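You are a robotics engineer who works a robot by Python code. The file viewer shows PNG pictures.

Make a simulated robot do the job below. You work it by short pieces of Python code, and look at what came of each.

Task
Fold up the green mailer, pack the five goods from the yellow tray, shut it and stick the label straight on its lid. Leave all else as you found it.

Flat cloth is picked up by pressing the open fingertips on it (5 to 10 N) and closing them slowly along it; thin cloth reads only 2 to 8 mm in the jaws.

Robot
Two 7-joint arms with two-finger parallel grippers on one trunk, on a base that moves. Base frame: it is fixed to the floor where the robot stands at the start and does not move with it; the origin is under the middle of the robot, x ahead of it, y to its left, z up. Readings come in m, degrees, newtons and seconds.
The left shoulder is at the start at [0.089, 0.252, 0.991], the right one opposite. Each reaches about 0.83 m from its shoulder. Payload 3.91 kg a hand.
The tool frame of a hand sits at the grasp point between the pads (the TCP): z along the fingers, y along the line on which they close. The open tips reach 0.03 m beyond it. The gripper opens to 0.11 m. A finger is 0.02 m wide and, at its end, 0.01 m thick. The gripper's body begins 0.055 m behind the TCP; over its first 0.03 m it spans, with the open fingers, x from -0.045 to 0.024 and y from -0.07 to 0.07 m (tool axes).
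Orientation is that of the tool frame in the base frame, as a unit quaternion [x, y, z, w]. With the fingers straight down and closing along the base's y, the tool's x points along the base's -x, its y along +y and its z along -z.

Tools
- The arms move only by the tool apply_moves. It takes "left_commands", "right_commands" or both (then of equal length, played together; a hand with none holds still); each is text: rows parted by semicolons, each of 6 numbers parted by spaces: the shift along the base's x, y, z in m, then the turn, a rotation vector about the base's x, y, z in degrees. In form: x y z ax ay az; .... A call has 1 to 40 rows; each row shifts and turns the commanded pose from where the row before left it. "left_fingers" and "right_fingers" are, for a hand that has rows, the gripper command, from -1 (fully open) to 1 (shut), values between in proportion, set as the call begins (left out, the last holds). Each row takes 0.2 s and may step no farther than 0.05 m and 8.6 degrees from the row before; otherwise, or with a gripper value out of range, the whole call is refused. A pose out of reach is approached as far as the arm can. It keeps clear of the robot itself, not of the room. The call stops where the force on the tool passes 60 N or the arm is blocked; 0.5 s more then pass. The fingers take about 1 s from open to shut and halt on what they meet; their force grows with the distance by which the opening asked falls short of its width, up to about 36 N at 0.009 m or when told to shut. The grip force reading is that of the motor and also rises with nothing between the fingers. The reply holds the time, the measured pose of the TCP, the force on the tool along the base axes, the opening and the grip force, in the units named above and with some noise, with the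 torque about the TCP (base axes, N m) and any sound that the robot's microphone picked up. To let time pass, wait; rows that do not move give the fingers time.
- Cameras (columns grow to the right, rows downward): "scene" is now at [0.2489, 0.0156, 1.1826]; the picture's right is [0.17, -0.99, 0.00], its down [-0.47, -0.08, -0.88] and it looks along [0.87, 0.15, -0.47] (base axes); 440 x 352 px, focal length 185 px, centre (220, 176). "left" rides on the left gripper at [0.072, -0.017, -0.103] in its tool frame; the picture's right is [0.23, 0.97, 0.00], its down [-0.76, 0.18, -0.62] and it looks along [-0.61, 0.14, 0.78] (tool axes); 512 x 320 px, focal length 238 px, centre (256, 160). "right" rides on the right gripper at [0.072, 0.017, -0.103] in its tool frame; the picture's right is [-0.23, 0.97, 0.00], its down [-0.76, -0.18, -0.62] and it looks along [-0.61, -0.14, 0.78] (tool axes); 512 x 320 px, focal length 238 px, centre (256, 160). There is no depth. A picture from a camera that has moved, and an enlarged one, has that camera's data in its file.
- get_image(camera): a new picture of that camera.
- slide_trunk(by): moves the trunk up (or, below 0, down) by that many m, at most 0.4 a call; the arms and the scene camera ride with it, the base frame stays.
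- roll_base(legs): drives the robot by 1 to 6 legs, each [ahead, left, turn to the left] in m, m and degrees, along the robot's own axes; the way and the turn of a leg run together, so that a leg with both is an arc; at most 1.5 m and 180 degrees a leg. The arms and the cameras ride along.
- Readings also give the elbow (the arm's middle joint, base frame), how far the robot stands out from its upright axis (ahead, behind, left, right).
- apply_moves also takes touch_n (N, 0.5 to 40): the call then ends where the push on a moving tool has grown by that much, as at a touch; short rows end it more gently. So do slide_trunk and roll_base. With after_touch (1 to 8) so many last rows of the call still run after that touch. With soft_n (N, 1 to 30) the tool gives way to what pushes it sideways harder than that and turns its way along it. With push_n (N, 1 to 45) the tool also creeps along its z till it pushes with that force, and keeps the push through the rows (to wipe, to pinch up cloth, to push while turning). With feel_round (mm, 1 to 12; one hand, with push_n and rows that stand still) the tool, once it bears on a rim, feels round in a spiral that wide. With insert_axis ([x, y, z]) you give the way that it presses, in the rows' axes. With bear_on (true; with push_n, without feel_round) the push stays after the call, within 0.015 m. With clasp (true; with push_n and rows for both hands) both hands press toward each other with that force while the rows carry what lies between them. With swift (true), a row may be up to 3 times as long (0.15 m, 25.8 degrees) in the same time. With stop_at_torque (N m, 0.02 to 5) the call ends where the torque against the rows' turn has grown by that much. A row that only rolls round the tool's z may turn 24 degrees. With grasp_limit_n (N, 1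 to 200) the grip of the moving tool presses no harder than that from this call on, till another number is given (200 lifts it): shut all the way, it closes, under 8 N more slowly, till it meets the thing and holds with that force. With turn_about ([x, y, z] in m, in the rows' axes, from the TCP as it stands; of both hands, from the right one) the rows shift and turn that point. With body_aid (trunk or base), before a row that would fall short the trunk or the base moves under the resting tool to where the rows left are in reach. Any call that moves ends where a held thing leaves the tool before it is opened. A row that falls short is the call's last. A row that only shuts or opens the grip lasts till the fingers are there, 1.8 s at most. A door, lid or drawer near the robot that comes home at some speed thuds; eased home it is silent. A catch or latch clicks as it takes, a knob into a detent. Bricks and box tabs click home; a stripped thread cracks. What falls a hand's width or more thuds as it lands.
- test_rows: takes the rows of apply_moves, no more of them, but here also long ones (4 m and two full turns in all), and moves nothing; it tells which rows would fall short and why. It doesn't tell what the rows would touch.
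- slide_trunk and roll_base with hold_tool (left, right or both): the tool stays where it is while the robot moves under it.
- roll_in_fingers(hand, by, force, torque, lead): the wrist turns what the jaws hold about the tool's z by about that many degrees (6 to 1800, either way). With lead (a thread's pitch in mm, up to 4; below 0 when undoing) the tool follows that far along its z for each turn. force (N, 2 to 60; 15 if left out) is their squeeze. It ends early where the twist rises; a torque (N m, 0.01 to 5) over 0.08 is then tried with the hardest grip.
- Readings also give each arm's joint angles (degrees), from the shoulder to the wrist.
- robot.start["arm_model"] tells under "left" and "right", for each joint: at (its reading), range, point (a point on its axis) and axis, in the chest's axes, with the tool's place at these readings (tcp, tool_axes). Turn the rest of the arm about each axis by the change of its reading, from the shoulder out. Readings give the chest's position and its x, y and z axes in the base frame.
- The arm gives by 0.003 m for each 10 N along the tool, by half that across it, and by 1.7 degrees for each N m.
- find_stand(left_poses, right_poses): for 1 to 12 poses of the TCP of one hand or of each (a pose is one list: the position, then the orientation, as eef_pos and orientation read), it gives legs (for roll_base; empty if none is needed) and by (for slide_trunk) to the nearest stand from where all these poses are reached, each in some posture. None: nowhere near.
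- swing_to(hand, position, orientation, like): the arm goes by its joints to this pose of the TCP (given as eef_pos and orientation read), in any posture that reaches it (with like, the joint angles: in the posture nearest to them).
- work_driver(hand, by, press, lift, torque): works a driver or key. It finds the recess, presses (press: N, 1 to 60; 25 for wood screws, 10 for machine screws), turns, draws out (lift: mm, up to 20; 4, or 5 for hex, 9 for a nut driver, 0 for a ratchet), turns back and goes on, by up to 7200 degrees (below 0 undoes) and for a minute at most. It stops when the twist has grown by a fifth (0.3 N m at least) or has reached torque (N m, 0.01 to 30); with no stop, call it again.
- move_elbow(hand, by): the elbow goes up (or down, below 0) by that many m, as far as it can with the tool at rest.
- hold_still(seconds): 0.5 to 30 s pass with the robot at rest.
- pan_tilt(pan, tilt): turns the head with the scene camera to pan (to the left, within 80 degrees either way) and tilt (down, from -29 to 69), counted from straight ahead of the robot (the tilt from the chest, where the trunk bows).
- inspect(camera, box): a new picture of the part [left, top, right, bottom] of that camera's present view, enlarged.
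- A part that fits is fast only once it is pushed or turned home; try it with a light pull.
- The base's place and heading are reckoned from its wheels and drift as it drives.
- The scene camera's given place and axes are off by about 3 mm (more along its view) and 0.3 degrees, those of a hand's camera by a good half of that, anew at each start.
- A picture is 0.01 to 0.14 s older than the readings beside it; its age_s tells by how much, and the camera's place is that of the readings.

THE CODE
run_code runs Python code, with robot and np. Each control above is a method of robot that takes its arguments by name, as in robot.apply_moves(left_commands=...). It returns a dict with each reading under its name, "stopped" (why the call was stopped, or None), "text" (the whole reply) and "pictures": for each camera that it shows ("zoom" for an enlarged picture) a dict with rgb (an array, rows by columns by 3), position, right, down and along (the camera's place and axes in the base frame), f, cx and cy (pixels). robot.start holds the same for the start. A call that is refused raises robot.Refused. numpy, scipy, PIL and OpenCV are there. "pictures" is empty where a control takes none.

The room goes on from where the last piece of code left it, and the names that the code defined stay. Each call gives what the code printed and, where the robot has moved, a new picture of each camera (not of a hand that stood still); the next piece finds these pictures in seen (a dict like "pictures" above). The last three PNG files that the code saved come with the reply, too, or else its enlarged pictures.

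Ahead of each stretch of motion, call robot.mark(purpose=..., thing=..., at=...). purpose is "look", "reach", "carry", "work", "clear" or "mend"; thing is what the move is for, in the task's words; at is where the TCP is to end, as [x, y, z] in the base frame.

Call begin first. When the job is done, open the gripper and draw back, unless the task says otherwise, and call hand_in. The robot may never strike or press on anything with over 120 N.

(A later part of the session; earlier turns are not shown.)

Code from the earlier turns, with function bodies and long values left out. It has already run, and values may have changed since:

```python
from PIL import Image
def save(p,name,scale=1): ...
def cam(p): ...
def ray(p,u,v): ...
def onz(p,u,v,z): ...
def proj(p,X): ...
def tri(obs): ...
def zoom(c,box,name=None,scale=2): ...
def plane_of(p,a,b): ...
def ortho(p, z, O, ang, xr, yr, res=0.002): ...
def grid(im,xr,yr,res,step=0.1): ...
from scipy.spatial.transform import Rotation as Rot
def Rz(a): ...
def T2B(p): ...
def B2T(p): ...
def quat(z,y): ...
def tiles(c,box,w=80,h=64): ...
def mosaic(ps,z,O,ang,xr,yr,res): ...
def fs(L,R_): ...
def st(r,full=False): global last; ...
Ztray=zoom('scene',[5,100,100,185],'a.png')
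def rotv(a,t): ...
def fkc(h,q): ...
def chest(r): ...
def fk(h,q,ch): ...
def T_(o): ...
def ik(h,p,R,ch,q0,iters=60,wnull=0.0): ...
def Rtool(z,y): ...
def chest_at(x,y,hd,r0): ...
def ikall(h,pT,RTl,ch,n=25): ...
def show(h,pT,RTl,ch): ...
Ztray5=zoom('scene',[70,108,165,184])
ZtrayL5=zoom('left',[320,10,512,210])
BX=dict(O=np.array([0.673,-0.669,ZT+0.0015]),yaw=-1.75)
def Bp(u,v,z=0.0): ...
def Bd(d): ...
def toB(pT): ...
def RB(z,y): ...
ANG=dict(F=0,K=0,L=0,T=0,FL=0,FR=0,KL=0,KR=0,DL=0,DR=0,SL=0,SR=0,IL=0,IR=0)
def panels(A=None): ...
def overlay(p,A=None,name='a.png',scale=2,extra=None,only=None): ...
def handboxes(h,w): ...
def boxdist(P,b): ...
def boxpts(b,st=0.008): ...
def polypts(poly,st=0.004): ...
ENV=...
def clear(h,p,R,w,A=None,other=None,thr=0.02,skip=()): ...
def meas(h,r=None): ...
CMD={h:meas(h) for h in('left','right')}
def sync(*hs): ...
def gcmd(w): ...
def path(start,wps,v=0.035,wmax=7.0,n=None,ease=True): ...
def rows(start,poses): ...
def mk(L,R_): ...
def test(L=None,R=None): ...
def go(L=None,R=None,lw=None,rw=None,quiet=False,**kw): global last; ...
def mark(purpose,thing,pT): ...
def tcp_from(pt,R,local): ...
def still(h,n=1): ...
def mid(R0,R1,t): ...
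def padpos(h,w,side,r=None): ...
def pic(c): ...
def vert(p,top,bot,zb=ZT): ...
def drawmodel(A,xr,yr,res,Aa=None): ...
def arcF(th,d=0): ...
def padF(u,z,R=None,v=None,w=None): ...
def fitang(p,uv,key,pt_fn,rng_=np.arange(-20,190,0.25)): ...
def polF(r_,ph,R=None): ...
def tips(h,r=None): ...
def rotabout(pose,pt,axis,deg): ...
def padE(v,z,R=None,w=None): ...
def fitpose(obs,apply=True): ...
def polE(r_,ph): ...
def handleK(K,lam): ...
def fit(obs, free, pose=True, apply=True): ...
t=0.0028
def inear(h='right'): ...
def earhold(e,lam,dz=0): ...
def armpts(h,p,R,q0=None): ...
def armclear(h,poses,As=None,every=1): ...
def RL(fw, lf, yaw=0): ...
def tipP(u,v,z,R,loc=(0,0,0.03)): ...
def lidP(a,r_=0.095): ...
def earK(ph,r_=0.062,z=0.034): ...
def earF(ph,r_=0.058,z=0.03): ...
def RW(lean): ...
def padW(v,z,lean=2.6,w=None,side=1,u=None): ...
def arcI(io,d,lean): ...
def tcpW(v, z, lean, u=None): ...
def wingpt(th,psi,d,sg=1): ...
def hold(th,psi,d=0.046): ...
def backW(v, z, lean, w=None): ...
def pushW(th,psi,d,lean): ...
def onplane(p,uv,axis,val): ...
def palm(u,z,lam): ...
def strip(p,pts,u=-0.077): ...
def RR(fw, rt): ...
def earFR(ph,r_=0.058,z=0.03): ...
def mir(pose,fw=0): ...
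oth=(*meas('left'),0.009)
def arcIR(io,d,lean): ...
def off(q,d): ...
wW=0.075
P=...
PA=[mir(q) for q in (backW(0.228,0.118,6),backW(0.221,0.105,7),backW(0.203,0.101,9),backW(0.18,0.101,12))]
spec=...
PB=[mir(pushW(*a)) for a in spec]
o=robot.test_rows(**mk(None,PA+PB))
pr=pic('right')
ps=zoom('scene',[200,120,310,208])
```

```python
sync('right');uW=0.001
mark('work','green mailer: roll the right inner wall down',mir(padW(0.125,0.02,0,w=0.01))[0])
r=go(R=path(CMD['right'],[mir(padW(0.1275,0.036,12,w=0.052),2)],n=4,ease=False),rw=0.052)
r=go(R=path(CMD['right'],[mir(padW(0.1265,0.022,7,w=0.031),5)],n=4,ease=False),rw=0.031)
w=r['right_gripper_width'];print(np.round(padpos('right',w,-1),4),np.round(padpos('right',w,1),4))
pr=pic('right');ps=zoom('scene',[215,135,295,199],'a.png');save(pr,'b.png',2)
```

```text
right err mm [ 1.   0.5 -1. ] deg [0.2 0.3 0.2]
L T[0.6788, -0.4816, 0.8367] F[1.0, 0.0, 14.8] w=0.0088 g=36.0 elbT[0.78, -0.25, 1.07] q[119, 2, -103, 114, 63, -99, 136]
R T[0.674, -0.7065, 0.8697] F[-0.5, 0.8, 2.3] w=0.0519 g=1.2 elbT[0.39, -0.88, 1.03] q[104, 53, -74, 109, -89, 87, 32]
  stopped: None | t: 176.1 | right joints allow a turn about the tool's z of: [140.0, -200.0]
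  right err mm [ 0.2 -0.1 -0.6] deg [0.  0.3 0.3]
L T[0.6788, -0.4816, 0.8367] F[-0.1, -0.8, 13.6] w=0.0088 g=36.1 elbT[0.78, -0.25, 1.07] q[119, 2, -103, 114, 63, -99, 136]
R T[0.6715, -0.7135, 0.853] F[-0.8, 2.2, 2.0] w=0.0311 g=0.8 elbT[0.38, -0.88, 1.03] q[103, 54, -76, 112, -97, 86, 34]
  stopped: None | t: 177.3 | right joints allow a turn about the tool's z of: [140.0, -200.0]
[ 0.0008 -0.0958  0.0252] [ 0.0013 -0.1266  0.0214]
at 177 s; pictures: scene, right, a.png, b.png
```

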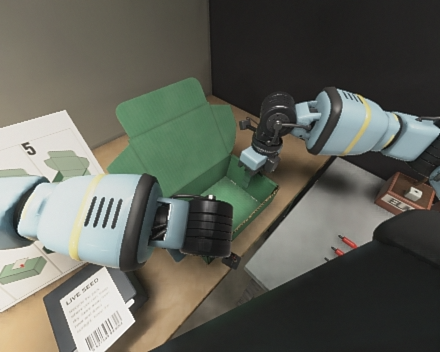

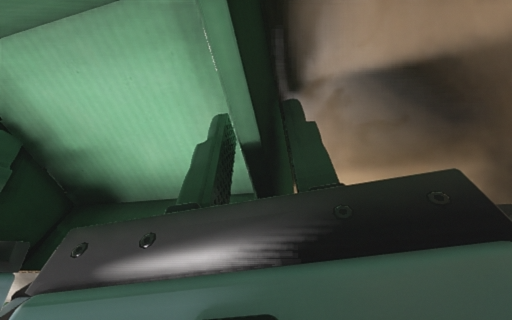

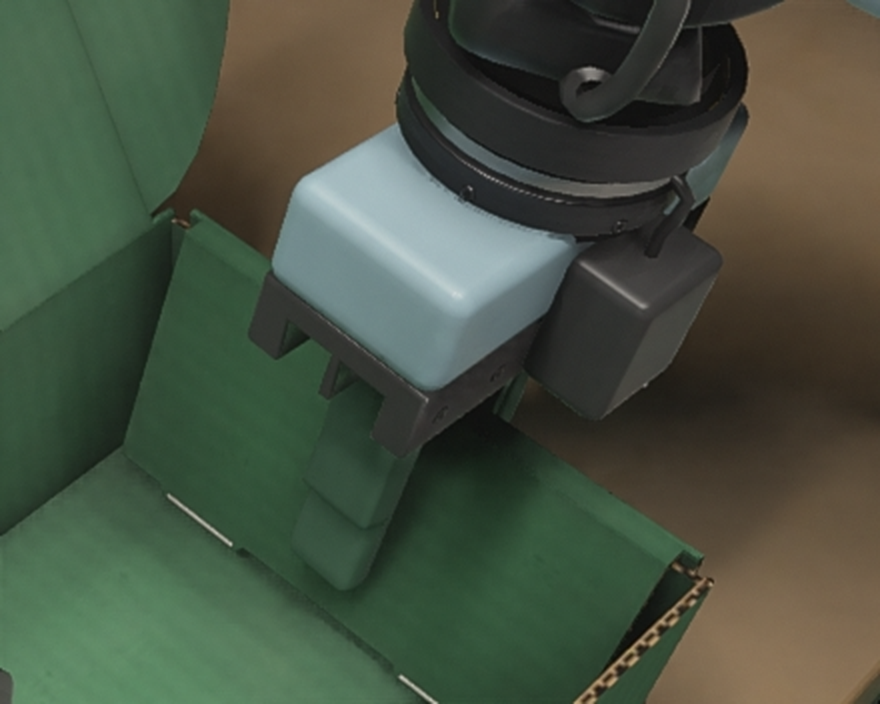

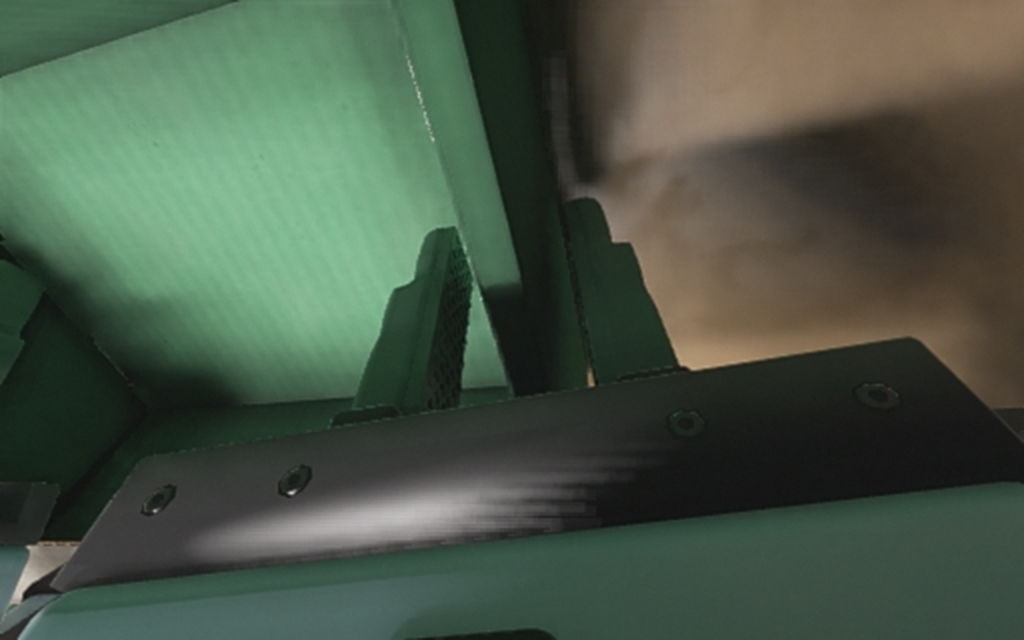

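```python
def palmR(u,z,lam,v=-0.1208,rt=0):
    R=RR(lam,rt);return (tcp_from(Bp(u,v,z),R,(-0.01,0,0.03)),R)
Q1=palmR(0.014,0.020,15,v=-0.1172,rt=2);Q2=palmR(0.048,0.021,27)
for q,w in((Q1,0.018),(Q2,0.0105),(palmR(0.048,0.008,27),0.0105)): print(clear('right',*q,w,A=dict(SR=90,IR=180,KR=90),other=oth,thr=0.025,skip=('IR','SR','KR','FR')))
PP=path(CMD['right'],[Q1,Q2,palmR(0.048,0.008,27)]);test(R=PP);armclear('right',PP,every=2)
```

```text
base/f- 19, table/f+ 19.4
base/f- 20, K/f- 17, table/f+ 21.0
base/f- 7, K/f- 15, table/f+ 8.0
TEST 0 5 every row is in reach
   arm 0 e0 elb [ 0.38 -0.88  1.03] [ 102   55  -76  115 -101   83   36] {}
   arm 2 e0 elb [ 0.37 -0.88  1.02] [ 101   56  -76  117 -112   76   39] {}
   arm 4 e0 elb [ 0.37 -0.88  1.01] [  98   56  -77  118 -121   70   42] {}
at 177 s; pictures: scene
```

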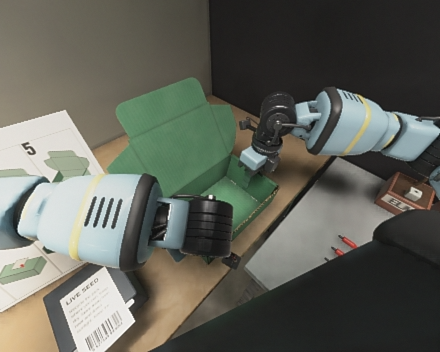

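```python
mark('work','green mailer: press the right inner wall against the ears',Q2[0])
r=go(R=path(CMD['right'],[Q1],n=3,ease=False),rw=0.018)
r=go(R=path(CMD['right'],[Q2],n=4,ease=False),rw=0.0105)
w=r['right_gripper_width'];print(np.round(padpos('right',w,-1),4),np.round(padpos('right',w,1),4))
ps=zoom('scene',[215,135,295,199],'a.png');zoom('right',[150,0,350,200],'b.png')
```

```text
right err mm [-2.7  3.   1.1] deg [0.5 0.8 0.7]
L T[0.6813, -0.4828, 0.8371] F[6.4, -4.3, 15.8] w=0.0089 g=35.8 elbT[0.78, -0.26, 1.07] q[118, 1, -103, 112, 64, -100, 137]
R T[0.6861, -0.7144, 0.8526] F[-8.8, 8.2, 6.7] w=0.0207 g=9.1 elbT[0.38, -0.88, 1.02] q[102, 55, -76, 117, -107, 80, 38]
  stopped: None | t: 178.6 | right joints allow a turn about the tool's z of: [140.0, -210.0]
  right err mm [-0.7  4.5 -2.8] deg [0.2 0.6 0.7]
L T[0.6806, -0.4832, 0.8365] F[7.7, -6.2, 14.9] w=0.0095 g=36.4 elbT[0.78, -0.25, 1.07] q[119, 1, -103, 113, 64, -99, 136]
R T[0.7154, -0.7161, 0.8495] F[-4.1, 6.6, 1.1] w=0.0118 g=3.2 elbT[0.37, -0.88, 1.02] q[98, 56, -76, 118, -119, 72, 41]
  stopped: None | t: 179.7 | right joints allow a turn about the tool's z of: [180.0, -220.0]
[ 0.0558 -0.1102  0.0226] [ 0.0559 -0.122   0.0226]
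at 180 s; pictures: scene, right, a.png, b.png
```

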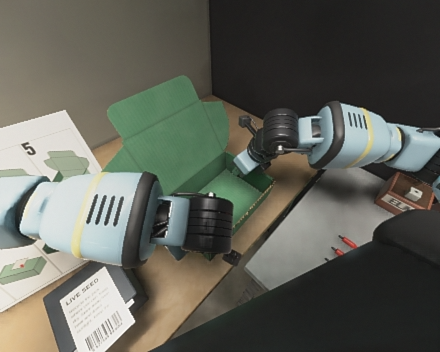

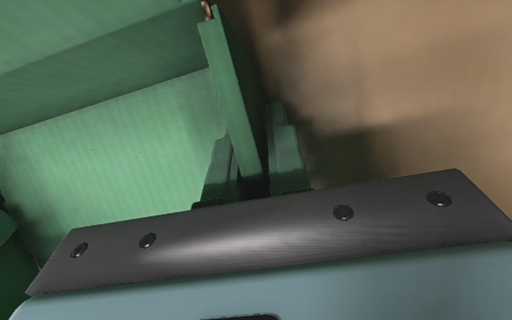

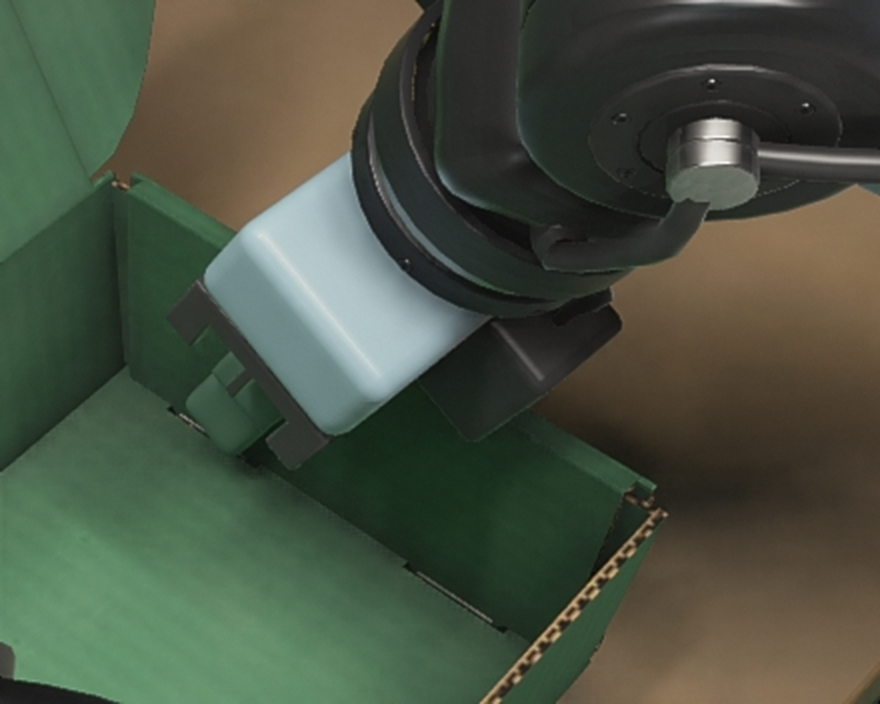

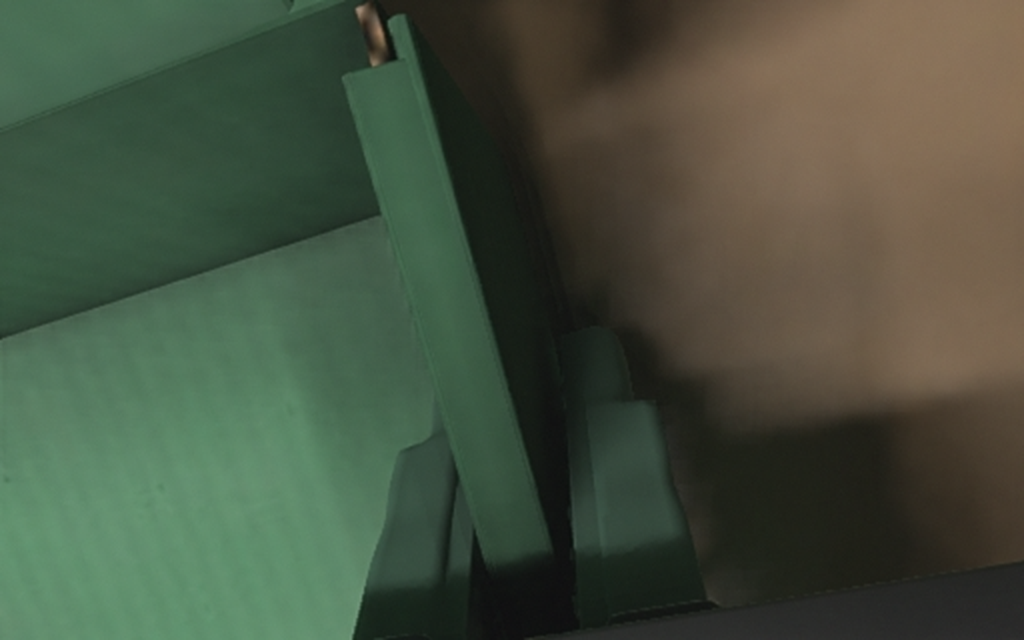

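```python
print(r['text'])
z1=zoom('scene',[226,167,266,199],'a.png');z2=zoom('left',[0,100,200,225],'b.png');save(pic('left'),'c.png',2)
```

```text
t: 179.7
left_eef_pos: [0.7955, 0.2528, 0.8365]
left_orientation: [-0.436, 0.866, 0.109, 0.217]
left_contact_force: [9.6, 2.4, 14.9]
left_ft_torque: [-0.92, 0.69, 0.65]
left_gripper_width: 0.0095
left_finger_force: 36.4
left_joint angles: [118.6, 1.3, -103.1, 112.8, 63.5, -99.1, 136.1]
left_elbow: [0.6739, 0.4741, 1.0672]
right_eef_pos: [1.0024, 0.1404, 0.8495]
right_orientation: [0.874, 0.429, 0.204, -0.102]
right_contact_force: [-7.7, 0.7, 1.1]
right_ft_torque: [0.0, 0.15, 0.14]
right_gripper_width: 0.0118
right_finger_force: 3.2
right_joint angles: [98.5, 55.9, -75.6, 118.4, -119.4, 71.7, 40.9]
right_elbow: [0.9283, -0.2372, 1.0176]
right joints allow a turn about the tool's z of: [180.0, -220.0]
trunk travel left (down, up): [-0.351, 0.163]
robot x, y, heading: [0.4394, 0.07, 29.9]
stands out: [0.566, 0.306, 0.313, 0.582]
chest position: [0.4859, 0.1001, 1.0973]
chest axes: [[0.7445, 0.4311, -0.5098], [-0.5012, 0.8654, -0.0002], [0.441, 0.2556, 0.8603]]
head pan, tilt: [-22.0, 49.9]
at 180 s; pictures: a.png, b.png, c.png
```

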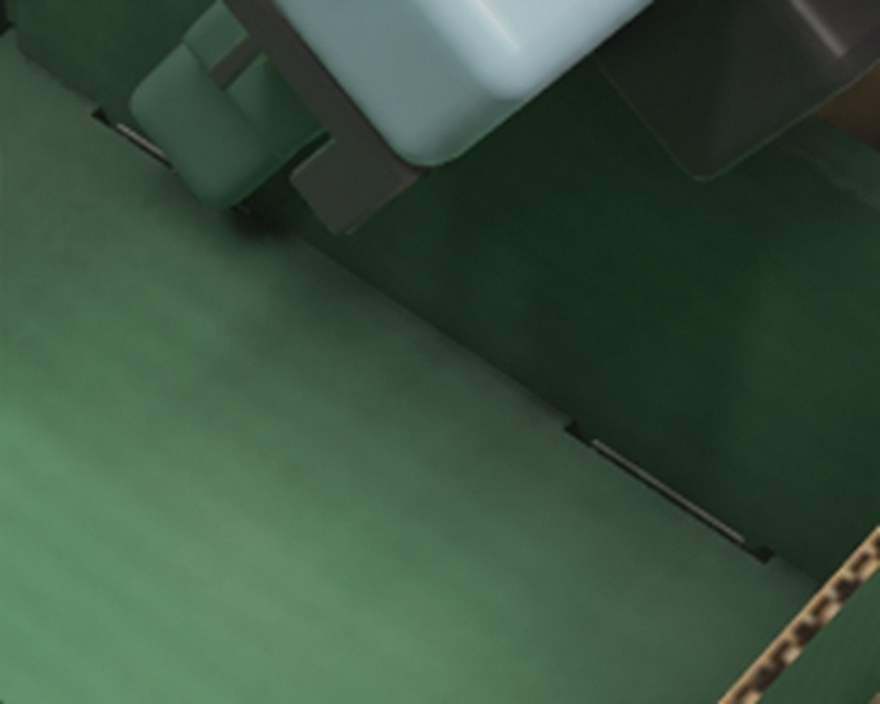

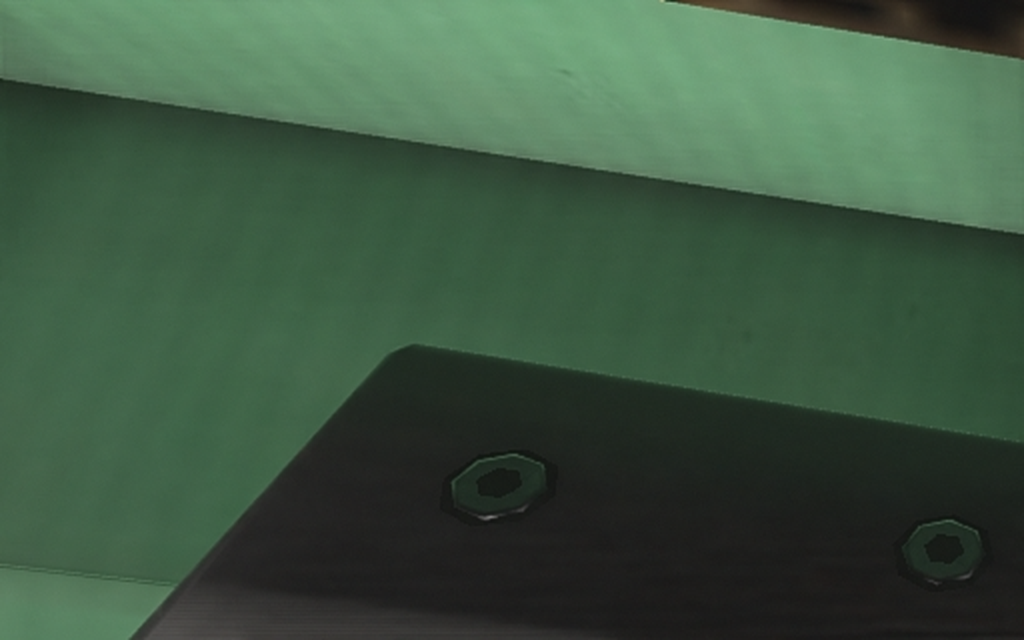

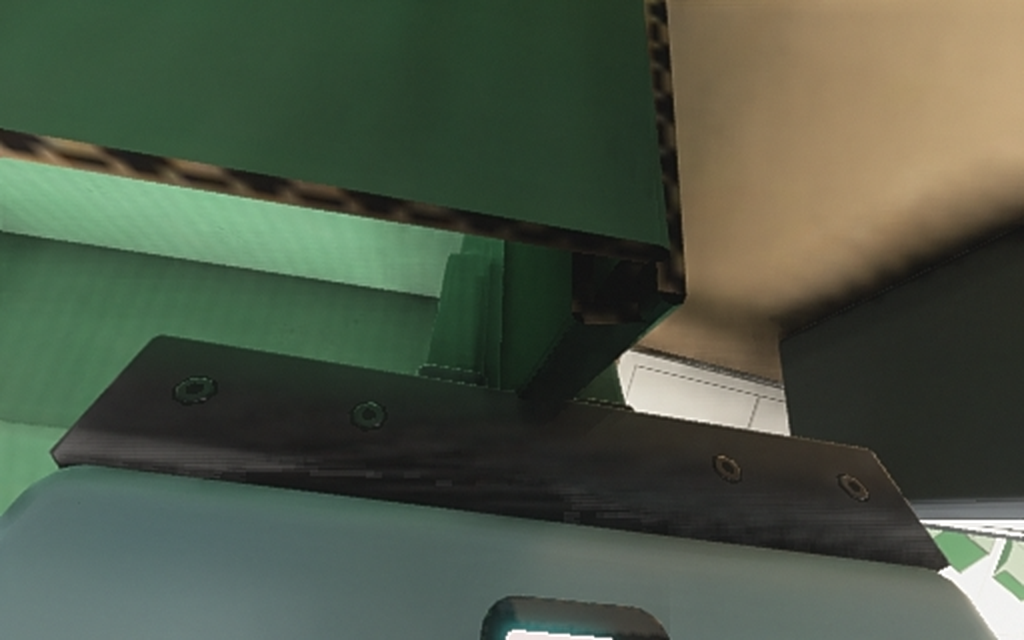

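```python
p,R=CMD['right']
q=(p+Bd((-0.004,0.0045,0)),R)
mark('work','green mailer: press the right tabs into their slots',q[0]-[0,0,0.008])
r=go(R=[q]*9,rw=0.0063,push_n=42,insert_axis=[0,0,-1])
p,R=meas('right');print('tip',toB(p+R@[-0.01,0,0.03]))
z1=zoom('scene',[226,167,266,199],'a.png');ps=zoom('scene',[215,135,295,199],'b.png')
```

```text
right err mm [  1.3  -1.5 -12.3] deg [0.3 1.2 0.9]
L T[0.6801, -0.4826, 0.8365] F[8.9, -7.2, 13.6] w=0.0095 g=36.4 elbT[0.79, -0.25, 1.07] q[119, 1, -103, 112, 64, -99, 136]
R T[0.7134, -0.7174, 0.84] F[-2.2, -5.3, 42.6] w=0.0101 g=15.2 elbT[0.37, -0.88, 1.01] q[97, 56, -76, 118, -120, 71, 40]
  stopped: None | t: 181.7 | left_mean force: [9.76, 2.16, 13.56] | right_mean force: [1.24, -5.36, 30.58] | right joints allow a turn about the tool's z of: [180.0, -240.0] | heard: click, click
tip [ 0.04462081 -0.11754027  0.00863662]
at 182 s; pictures: scene, right, a.png, b.png
```

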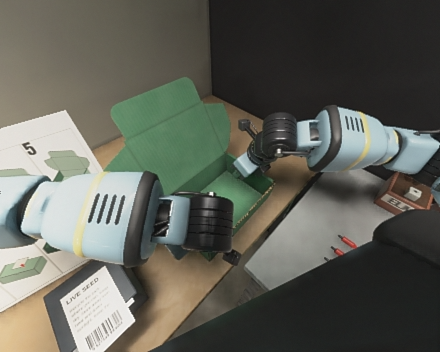

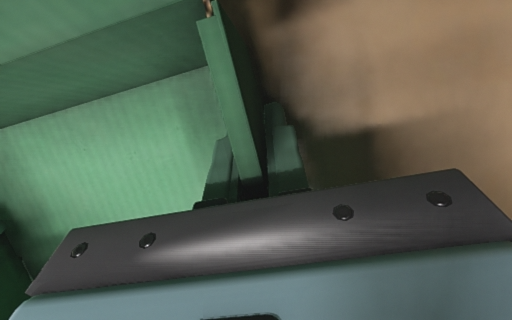

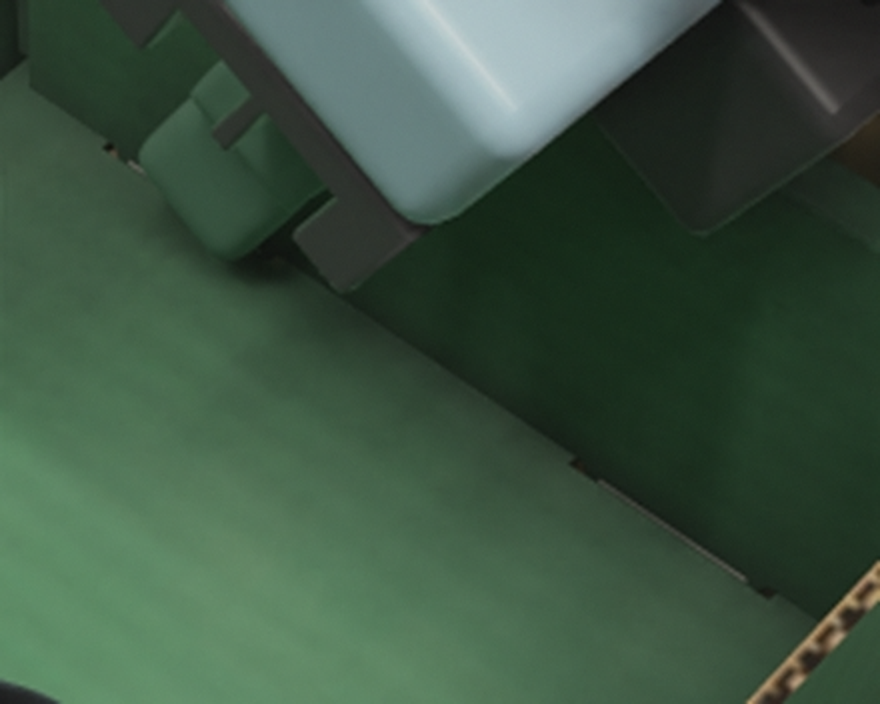

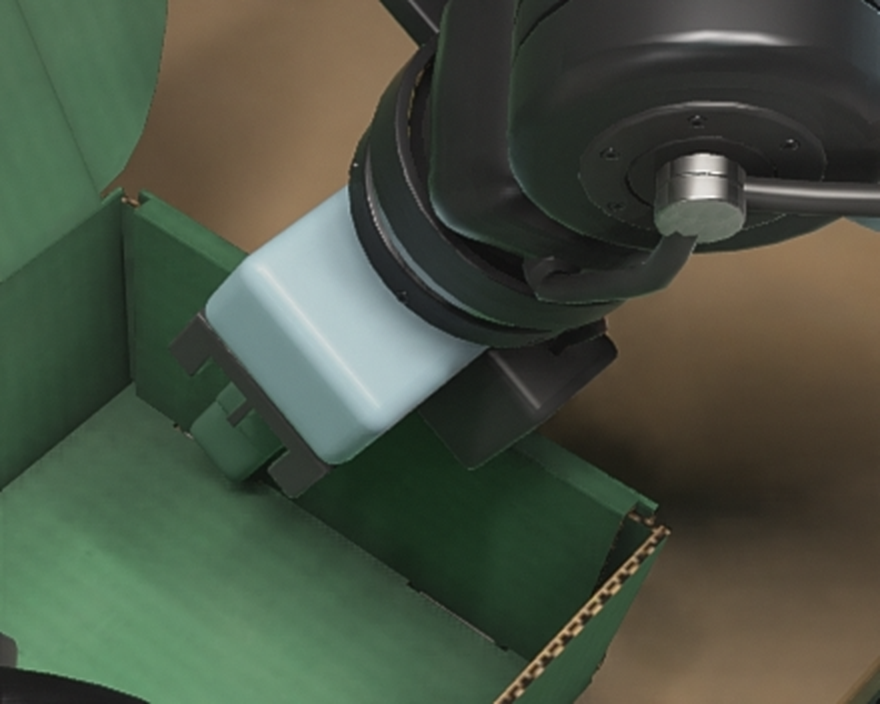

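```python
for h in ('left','right'): print([j['range'] for j in robot.start['arm_model'][h]['joints']] if 'joints' in robot.start['arm_model'][h] else robot.start['arm_model'][h])
for k,v in ENV.items(): print(k,v.shape,np.round(v.min(0),3),np.round(v.max(0),3))
```

```text
{'at': [124.66, 55.86, -59.27, 121.93, 105.84, -115.17, 69.39], 'range': [[-66.0, 170.0], [-23.0, 147.0], [-147.0, 147.0], [2.0, 144.0], [-164.0, 164.0], [-115.0, 115.0], [-172.0, 172.0]], 'point': [[0.02, 0.182, 0.0], [0.02, 0.252, 0.0], [0.0661, 0.3346, 0.0319], [0.1825, 0.513, 0.131], [0.1995, 0.4431, 0.2044], [0.2007, 0.2661, 0.3154], [0.2332, 0.2661, 0.271]], 'axis': [[0.0, -1.0, 0.0], [-0.5687, 0.0, 0.8226], [-0.4617, -0.8276, -0.3192], [0.8367, -0.2868, -0.4665], [-0.0059, 0.8471, -0.5313], [-0.7552, -0.352, -0.553], [-0.5908, 0.0, 0.8068]], 'slides': [False, False, False, False, False, False, False], 'tcp': [0.313, 0.2661, 0.1621], 'tool_axes': [[-0.8068, 0.0, -0.5908], [0.0, 1.0, 0.0], [0.5908, 0.0, -0.8068]]}
{'at': [141.93, 24.39, -65.33, 104.56, -66.19, 115.16, -91.24], 'range': [[-66.0, 170.0], [-23.0, 147.0], [-147.0, 147.0], [2.0, 144.0], [-164.0, 164.0], [-115.0, 115.0], [-172.0, 172.0]], 'point': [[0.02, -0.182, 0.0], [0.02, -0.252, 0.0], [0.0761, -0.2932, 0.0716], [0.204, -0.3646, 0.2552], [0.1964, -0.2814, 0.3151], [0.1473, -0.0924, 0.3892], [0.1798, -0.0924, 0.3448]], 'axis': [[0.0, -1.0, 0.0], [0.7872, 0.0, -0.6166], [0.5616, -0.413, 0.717], [-0.8217, -0.3801, 0.4247], [-0.2353, 0.9049, 0.3548], [-0.8066, 0.0219, -0.5907], [0.5908, 0.0001, -0.8068]], 'slides': [False, False, False, False, False, False, False], 'tcp': [0.2595, -0.0924, 0.2359], 'tool_axes': [[-0.8068, 0.0002, -0.5908], [0.0001, 1.0, 0.0002], [0.5908, 0.0001, -0.8068]]}
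card (2970, 3) [ 0.778 -0.432  0.8  ] [0.993 0.008 1.07 ]
disp (932, 3) [ 0.632 -0.352  0.8  ] [ 0.752 -0.231  0.872]
label (420, 3) [ 0.609 -0.33   0.871] [ 0.73  -0.25   0.871]
wall (7140, 3) [ 0.3   -1.008  0.8  ] [ 1.15  -1.008  1.3  ]
at 182 s; pictures: none, as the robot has not moved
```

```python
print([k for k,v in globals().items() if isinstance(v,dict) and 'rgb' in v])
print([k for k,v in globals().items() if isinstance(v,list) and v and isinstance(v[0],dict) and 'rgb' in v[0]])
for k in ['Ztray','Ztray5','ZtrayL5','L5','L6','S4','S5']:
    p=globals()[k];print(k,np.round(B2T(p['position']),3),np.round(B2T(p['along']),2),round(p['f']))
save(Ztray,'a.png',2);save(Ztray5,'b.png',2);save(ZtrayL5,'c.png',2)
```

```text
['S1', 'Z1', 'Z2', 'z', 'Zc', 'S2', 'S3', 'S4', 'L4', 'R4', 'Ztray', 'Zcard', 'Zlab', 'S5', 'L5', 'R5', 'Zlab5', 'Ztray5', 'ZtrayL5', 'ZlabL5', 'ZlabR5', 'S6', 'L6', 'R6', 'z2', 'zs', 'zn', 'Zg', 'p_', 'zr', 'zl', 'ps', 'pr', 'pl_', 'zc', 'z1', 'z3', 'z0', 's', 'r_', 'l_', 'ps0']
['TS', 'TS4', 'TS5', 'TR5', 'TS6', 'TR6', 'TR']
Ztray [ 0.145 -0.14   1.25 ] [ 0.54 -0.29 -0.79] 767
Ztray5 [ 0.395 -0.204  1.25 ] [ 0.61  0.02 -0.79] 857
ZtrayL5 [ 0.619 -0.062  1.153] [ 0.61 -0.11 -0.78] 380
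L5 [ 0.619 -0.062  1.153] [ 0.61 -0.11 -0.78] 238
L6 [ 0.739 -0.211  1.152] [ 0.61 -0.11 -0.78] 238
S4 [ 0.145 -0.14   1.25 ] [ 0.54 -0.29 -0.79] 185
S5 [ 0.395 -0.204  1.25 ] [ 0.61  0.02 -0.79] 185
at 182 s; pictures: a.png, b.png, c.png
```

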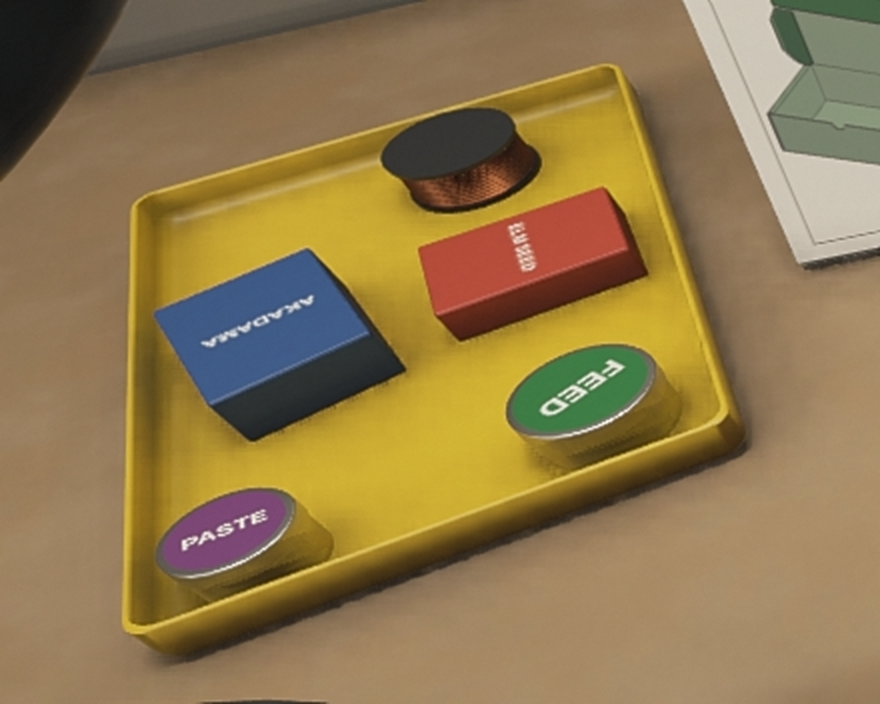

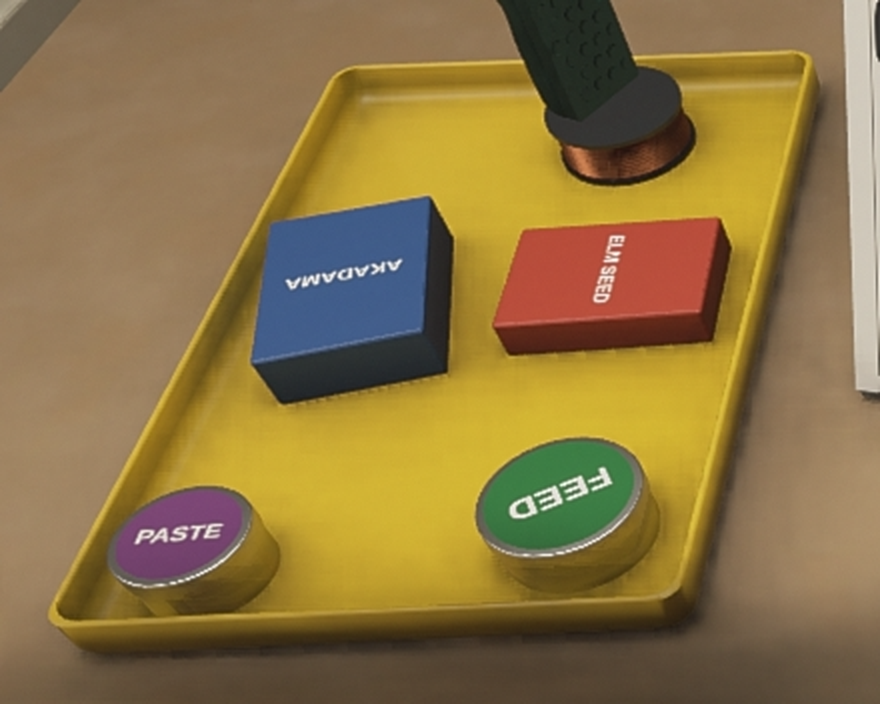

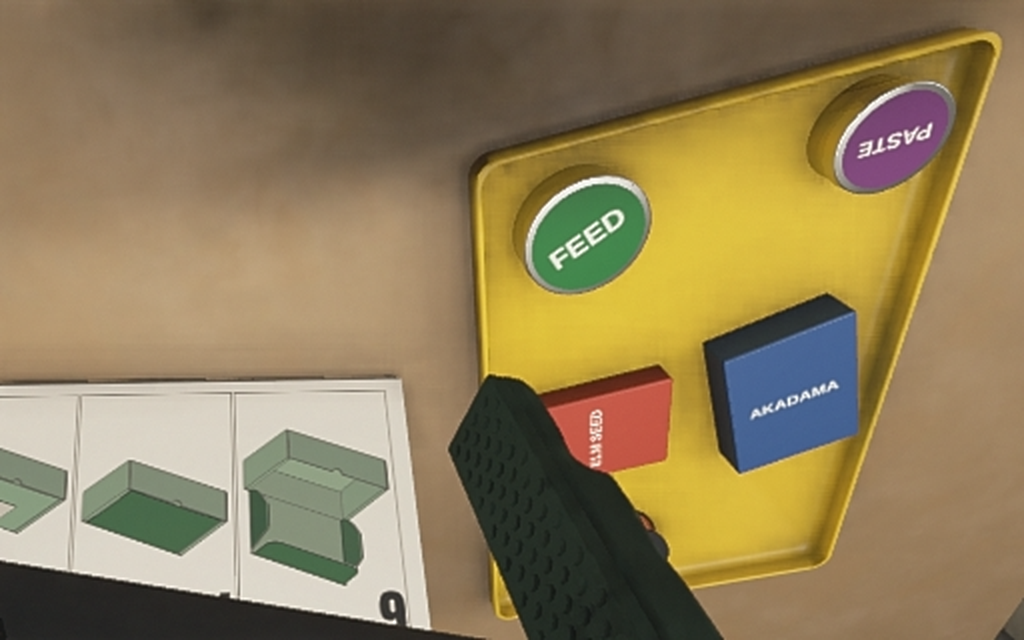

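```python
a_,b_,c_=Ztray,Ztray5,ZtrayL5
def T3(*obs):
    X,e=tri([(p,u/2,v/2) for p,(u,v) in obs]);return np.round(B2T(X),4),np.round(np.abs(e).max(),1)
blue=[T3((a_,(154,314)),(b_,(271,223)),(c_,(858,432))),T3((a_,(308,248)),(b_,(430,196)),(c_,(739,473))),T3((a_,(368,335)),(b_,(421,329)),(c_,(724,362))),T3((a_,(210,403)),(b_,(251,363)),(c_,(856,311))),
      T3((a_,(252,440)),(b_,(282,402)),(c_,(828,294))),T3((a_,(405,371)),(b_,(447,372)),(c_,(704,343)))]
red=[T3((a_,(418,248)),(b_,(523,229)),(c_,(667,460))),T3((a_,(605,186)),(b_,(720,217))),T3((a_,(631,250)),(b_,(701,314))),T3((a_,(435,316)),(b_,(493,326)),(c_,(673,379))),T3((a_,(462,340)),(b_,(509,355)),(c_,(660,365))),T3((a_,(648,273)),(b_,(713,341)))]
for n,v in(('blue',blue),('red',red)):
    print(n);[print('  ',x) for x in v]
print('feed',T3((a_,(582,393)),(b_,(561,497)),(c_,(588,234))),'paste',T3((a_,(226,535)),(b_,(180,537)),(c_,(895,137))),'spool',T3((a_,(449,144)),(b_,(614,108))))
print('tray',T3((a_,(125,630)),(b_,(50,615)),(c_,(998,33))),T3((a_,(727,420)),(b_,(683,595)),(c_,(476,163))),T3((a_,(616,66)),(b_,(808,53))),T3((a_,(133,201)),(b_,(338,68)),(c_,(828,566))))
# using only the second view, on fixed planes
def PZ(p,uv,z): return np.round(B2T(onz(p,uv[0]/2,uv[1]/2,z)),4)
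print('bottoms on tray floor',[PZ(b_,x,0.803) for x in((282,402),(447,372),(509,355),(713,341))])
print('bottoms on tray floor',[PZ(c_,x,0.803) for x in((828,294),(704,343),(660,365))])
```

```text
blue
   (array([0.8973, 0.2332, 0.8294]), np.float64(2.3))
   (array([0.9138, 0.1784, 0.8308]), np.float64(2.0))
   (array([0.8425, 0.1556, 0.8286]), np.float64(2.5))
   (array([0.823 , 0.2074, 0.8302]), np.float64(2.6))
   (array([0.8247, 0.2083, 0.809 ]), np.float64(2.2))
   (array([0.8428, 0.1556, 0.8083]), np.float64(1.6))
red
   (array([0.9033, 0.1418, 0.8246]), np.float64(1.2))
   (array([0.9119, 0.0687, 0.8255]), np.float64(0.2))
   (array([0.8584, 0.0613, 0.8247]), np.float64(0.3))
   (array([0.8517, 0.1356, 0.8231]), np.float64(1.5))
   (array([0.8506, 0.1344, 0.8102]), np.float64(1.4))
   (array([0.858 , 0.0611, 0.8122]), np.float64(0.3))
feed (array([0.7666, 0.0815, 0.8268]), np.float64(1.1)) paste (array([0.7467, 0.1999, 0.8254]), np.float64(2.9)) spool (array([0.976 , 0.129 , 0.8277]), np.float64(0.3))
tray (array([0.7151, 0.2284, 0.8223]), np.float64(5.7)) (array([0.7303, 0.0335, 0.8215]), np.float64(2.2)) (array([1.0247, 0.0624, 0.821 ]), np.float64(1.0)) (array([1.0091, 0.2583, 0.8201]), np.float64(1.5))
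bottoms on tray floor [array([0.8304, 0.2153, 0.803 ]), array([0.8478, 0.1606, 0.803 ]), array([0.8575, 0.1407, 0.803 ]), array([0.8674, 0.0664, 0.803 ])]
bottoms on tray floor [array([0.8282, 0.211 , 0.803 ]), array([0.8463, 0.1573, 0.803 ]), array([0.856 , 0.1377, 0.803 ])]
at 182 s; pictures: none, as the robot has not moved
```

```python
ANG.update(SR=90,IR=180,KR=90,FR=90,F=88,K=88)
ps=zoom('scene',[100,60,320,236]);overlay(ps,None,'a.png');overlay(pic('right'),None,'b.png')
```

```text
at 182 s; pictures: a.png, b.png
```

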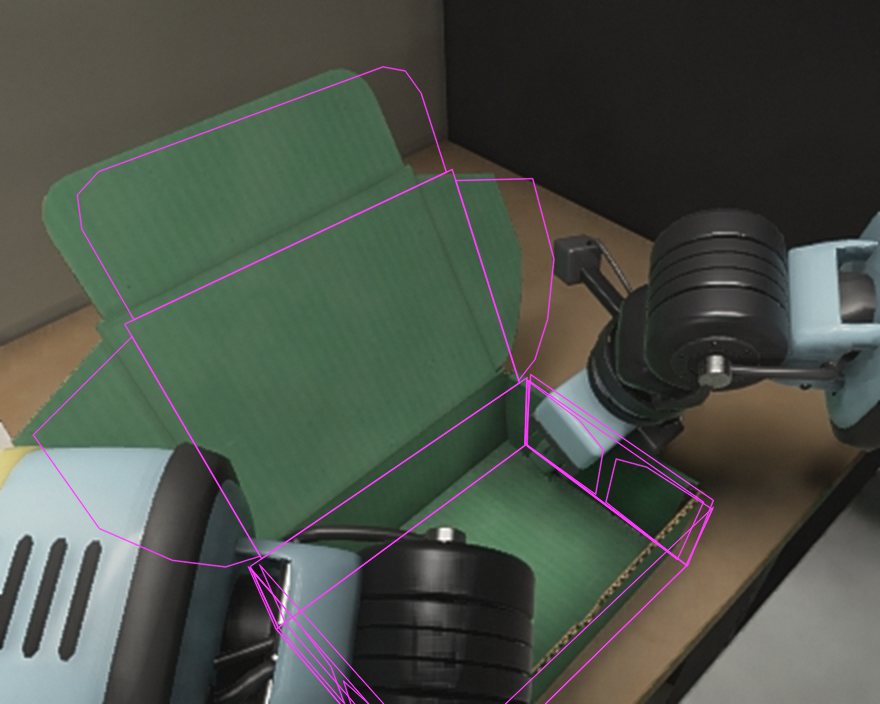

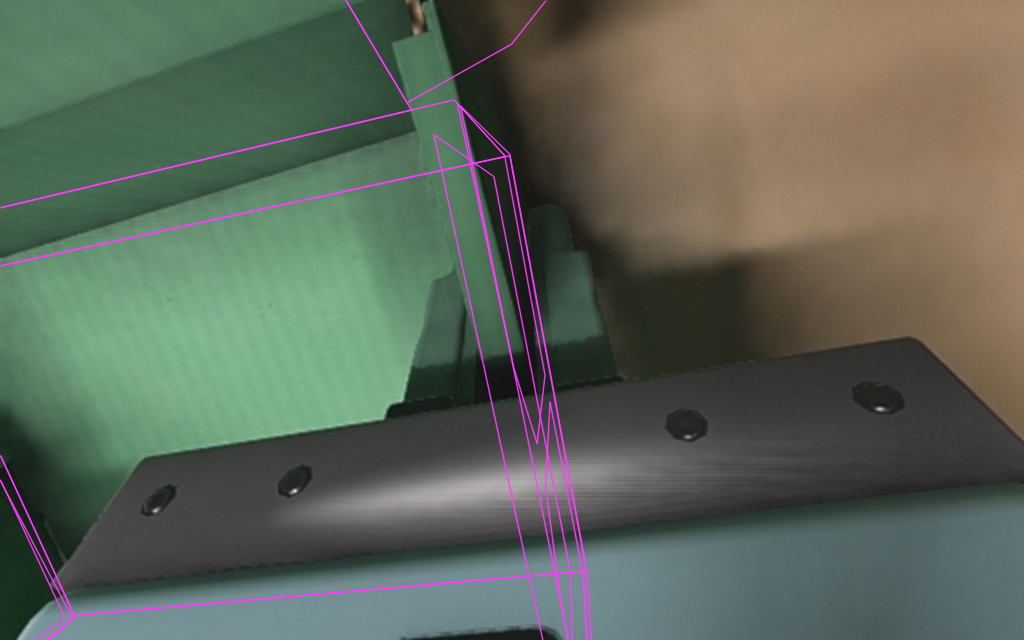

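```python
pr=pic('right')
fit([(ps,(411/2,165/2),('L',1)),(ps,(97/2,326/2),('L',2)),(ps,(511/2,370/2),('K',1)),(ps,(699/2,497/2),('F',1)),(ps,(676/2,552/2),(-0.0805,-0.122,0.0)),(ps,(493/2,174/2),('DR',4)),(pr,(416/2,131/2),(0.0785,-0.1135,t))],['K','L','F'])
overlay(ps,None,'a.png')
HZ=0.075
def lidf(be):
    b=np.radians(be);return np.array([0.080,0,HZ]),np.array([-np.sin(b),0,np.cos(b)]),np.array([-np.cos(b),0,-np.sin(b)])
def flapP(be,ph,sg,s,d,offn=0.0):   # point on dust flap (box frame), offn out of its outer face
    H,es,n=lidf(be);f=np.radians(ph);V=np.array([0,sg,0.]);ed=V*np.cos(f)+n*np.sin(f);no=-n*np.cos(f)+V*np.sin(f)
    return H+s*es+V*0.111+d*ed+offn*no
def Rv(h,fw,out):  # closing along v; left: camera to the front, right: camera to the back
    if h=='right': return RR(fw,out)
    return Rz(BX['yaw'])@Rot.from_euler('YX',[-fw,-out],degrees=True).as_matrix()@Rtool((0,0,-1),(0,1,0))
print(Rz(BX['yaw']).T@Rv('left',10,20)[:,2],Rz(BX['yaw']).T@Rv('right',10,20)[:,2])
O_,y_=BX['O'].copy(),BX['yaw']
for O,yw in(((O_[0],O_[1]),y_),((0.675,-0.595),-5),((0.675,-0.59),-12),((0.685,-0.585),-20)):
    BX['O'][:2]=O;BX['yaw']=yw;print('== yaw',yw)
    for h,sg in(('left',1),('right',-1)):
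        q=None
        for be,ph,fw in((-29,0,5),(0,60,5),(10,90,10),(40,90,20)):
            R=Rv(h,fw,18);X=flapP(be,ph,sg,0.105,0.042,0.012+(0.015 if ph==0 else 0));P=tipP(*X,R)
            q,e,pts=armpts(h,*P,q)
            print(h,be,ph,'e%.0f'%(e*1000),np.round(q).astype(int),'elb',np.round(pts[3],2),clear(h,*P,0,A=dict(K=90,L=be,DL=ph,DR=ph),thr=0.03,skip=('D'+h[0].upper(),)))
    for uv in((0.04,-0.075),(-0.035,-0.05),(0.04,0.07)):
        q,e,pts=armpts('left',*tipP(*uv,0.005,Rv('left',0,0)));print(' pack',uv,'e%.0f'%(e*1000),np.round(q).astype(int))
BX['O'][:]=O_;BX['yaw']=y_
```

```text
pose [ 0.6834 -0.5943  1.9225] {'K': 86.9, 'L': -25.9, 'F': 85.3} res mm [ 1.4  3.2 -1.8  3.5 -6.   2.5 -0.3  0.4 -3.3  1.   0.7  1.7 12.  -1.6]
[ 0.16317591 -0.34202014 -0.92541658] [ 0.16317591  0.34202014 -0.92541658]
== yaw 1.9224650911755459
left -29 0 e0 [125  34 -83 107  89 -81  97] elb [ 0.82 -0.06  1.11] T/rail 20, card/f+ 18
left 0 60 e0 [130  28 -81 120  91 -84 117] elb [ 0.81 -0.1   1.14] T/rail 17
left 10 90 e0 [131  22 -83 122  86 -85 125] elb [ 0.81 -0.14  1.15] T/body 2
left 40 90 e0 [132  13 -91 130  73 -88 141] elb [ 0.8  -0.19  1.15] L/F- 19, T/rail -9
right -29 0 e0 [120  26 -71  55 -84  98   5] elb [ 0.53 -0.8   1.09] T/rail 20
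right 0 60 e0 [117  45 -67  87 -77 100  20] elb [ 0.44 -0.86  1.08] T/rail 17
right 10 90 e0 [114  52 -65 101 -78  93  24] elb [ 0.4  -0.88  1.07] T/rail 18
right 40 90 e0 [104  66 -63 118 -82  78  22] elb [ 0.32 -0.9   1.06] L/F- 19, T/rail -9
 pack (0.04, -0.075) e3 [113 -22 -90  45  83 -86  92]
 pack (-0.035, -0.05) e0 [111 -18 -90  65  81 -89 109]
 pack (0.04, 0.07) e0 [113   7 -92  92  83 -87 111]
== yaw -5
left -29 0 e0 [125  31 -83 101  91 -80  87] elb [ 0.82 -0.08  1.11] T/rail 20, card/F+ 23
left 0 60 e0 [129  28 -81 117  93 -82 107] elb [ 0.81 -0.1   1.14] T/rail 17
left 10 90 e0 [131  23 -83 121  87 -82 116] elb [ 0.81 -0.13  1.15] T/body 2
left 40 90 e0 [132  16 -91 131  73 -85 132] elb [ 0.81 -0.17  1.15] L/F- 19, T/rail -9
right -29 0 e0 [118  34 -70  65 -83  97  14] elb [ 0.49 -0.83  1.08] T/rail 20
right 0 60 e0 [116  51 -66  95 -77  98  28] elb [ 0.41 -0.88  1.08] T/rail 17
right 10 90 e0 [113  57 -64 108 -78  91  32] elb [ 0.37 -0.89  1.07] T/rail 18
right 40 90 e0 [104  71 -64 124 -84  75  31] elb [ 0.29 -0.9   1.06] L/F- 19, T/rail -9
 pack (0.04, -0.075) e7 [112 -22 -90  48  82 -86  88]
 pack (-0.035, -0.05) e0 [111 -18 -91  68  81 -88 105]
 pack (0.04, 0.07) e0 [114   6 -93  91  83 -86 104]
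== yaw -12
left -29 0 e0 [125  28 -83  94  94 -80  76] elb [ 0.82 -0.1   1.11] T/rail 20, card/body 2
left 0 60 e0 [129  29 -82 113  95 -81  95] elb [ 0.82 -0.09  1.14] T/rail 17
left 10 90 e0 [130  25 -84 119  89 -80 104] elb [ 0.81 -0.12  1.14] T/body 2
left 40 90 e0 [131  21 -91 132  73 -81 121] elb [ 0.81 -0.14  1.14] L/F- 19, T/rail -9
right -29 0 e0 [116  40 -69  73 -84  95  23] elb [ 0.47 -0.85  1.08] T/rail 20
right 0 60 e0 [115  55 -65 101 -77  96  37] elb [ 0.39 -0.89  1.08] T/rail 17
right 10 90 e0 [112  60 -64 114 -79  90  42] elb [ 0.35 -0.89  1.07] T/rail 18
right 40 90 e0 [104  73 -64 130 -88  74  42] elb [ 0.28 -0.9   1.07] L/F- 19, T/rail -9
 pack (0.04, -0.075) e5 [112 -22 -90  50  82 -87  83]
 pack (-0.035, -0.05) e0 [112 -17 -92  72  82 -88 100]
 pack (0.04, 0.07) e0 [115   6 -94  90  84 -86  95]
== yaw -20
left -29 0 e0 [125  24 -83  82  97 -81  61] elb [ 0.82 -0.13  1.11] T/rail 20, card/body -17
left 0 60 e0 [128  29 -82 106  98 -81  80] elb [ 0.82 -0.1   1.13] T/rail 17
left 10 90 e0 [129  27 -84 114  92 -78  89] elb [ 0.81 -0.1   1.14] T/body 2
left 40 90 e0 [129  27 -90 129  74 -76 105] elb [ 0.82 -0.11  1.13] L/F- 19, T/rail -9
right -29 0 e0 [115  44 -68  79 -85  94  32] elb [ 0.44 -0.86  1.07] T/rail 20
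right 0 60 e0 [114  57 -64 106 -78  94  47] elb [ 0.37 -0.89  1.08] T/rail 17
right 10 90 e0 [112  62 -63 118 -81  89  53] elb [ 0.35 -0.89  1.07] T/rail 18
right 40 90 e0 [105  73 -64 135 -93  75  56] elb [ 0.28 -0.9   1.07] L/F- 19, T/rail -9
 pack (0.04, -0.075) e3 [112 -22 -90  50  82 -87  75]
 pack (-0.035, -0.05) e0 [113 -14 -93  75  83 -87  93]
 pack (0.04, 0.07) e0 [116   6 -95  86  85 -85  84]
at 182 s; pictures: a.png
```

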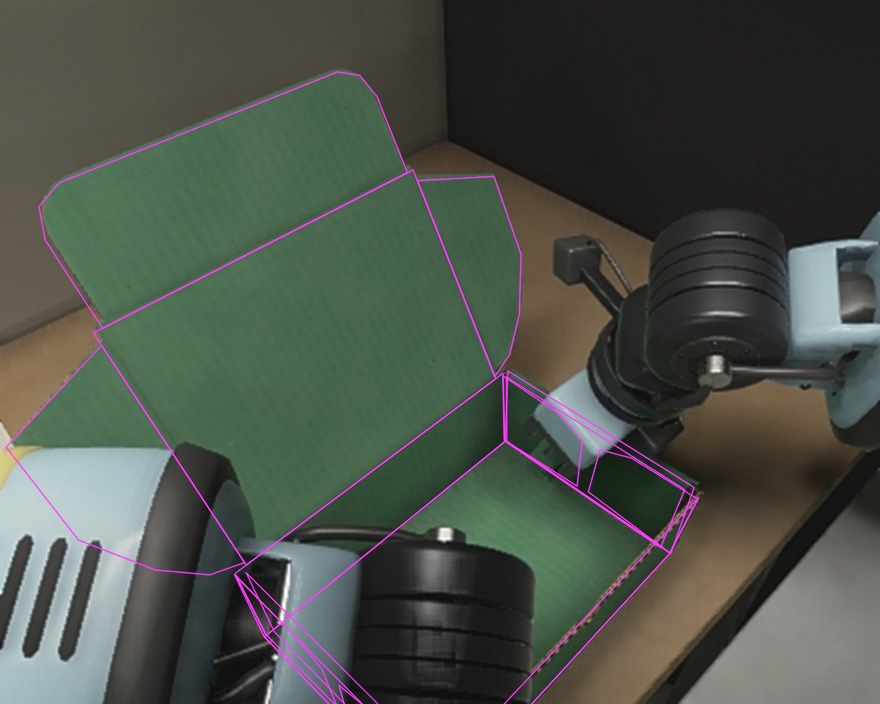

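```python
print('blue',[T3((b_,x),(c_,y)) for x,y in(((271,223),(858,432)),((430,196),(739,473)),((421,329),(724,362)),((251,363),(856,311)),((282,402),(828,294)),((447,372),(704,343)))])
print('red',[T3((b_,x),(c_,y)) for x,y in(((523,229),(667,460)),((493,326),(673,379)),((509,355),(660,365)))])
print('feed',T3((b_,(561,497)),(c_,(588,234))),'paste',T3((b_,(180,537)),(c_,(895,137))))
xr=(0.69,1.05);yr=(0.0,0.30);res=0.0005
ims=[]
for p,z in((b_,0.828),(c_,0.828)):
    ims.append(grid(ortho(p,z,(0,0),53,xr,yr,res),xr,yr,res,0.05))
Image.fromarray(np.hstack(ims)).save('a.png')
ims=[grid(ortho(p,0.804,(0,0),53,xr,yr,res),xr,yr,res,0.05) for p in(b_,c_)]
Image.fromarray(np.hstack(ims)).save('b.png')
```

```text
blue [(array([0.8924, 0.2282, 0.8342]), np.float64(2.3)), (array([0.9081, 0.1736, 0.836 ]), np.float64(1.7)), (array([0.8384, 0.1515, 0.8333]), np.float64(2.3)), (array([0.8241, 0.2085, 0.8284]), np.float64(2.7)), (array([0.8246, 0.208 , 0.8088]), np.float64(2.3)), (array([0.8424, 0.155 , 0.8085]), np.float64(1.7))]
red [(array([0.8994, 0.1387, 0.8284]), np.float64(1.0)), (array([0.8507, 0.1345, 0.8241]), np.float64(1.5)), (array([0.8515, 0.1351, 0.8091]), np.float64(1.4))]
feed (array([0.7659, 0.0807, 0.8278]), np.float64(1.0)) paste (array([0.7469, 0.2   , 0.8248]), np.float64(2.7))
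at 182 s; pictures: a.png, b.png
```

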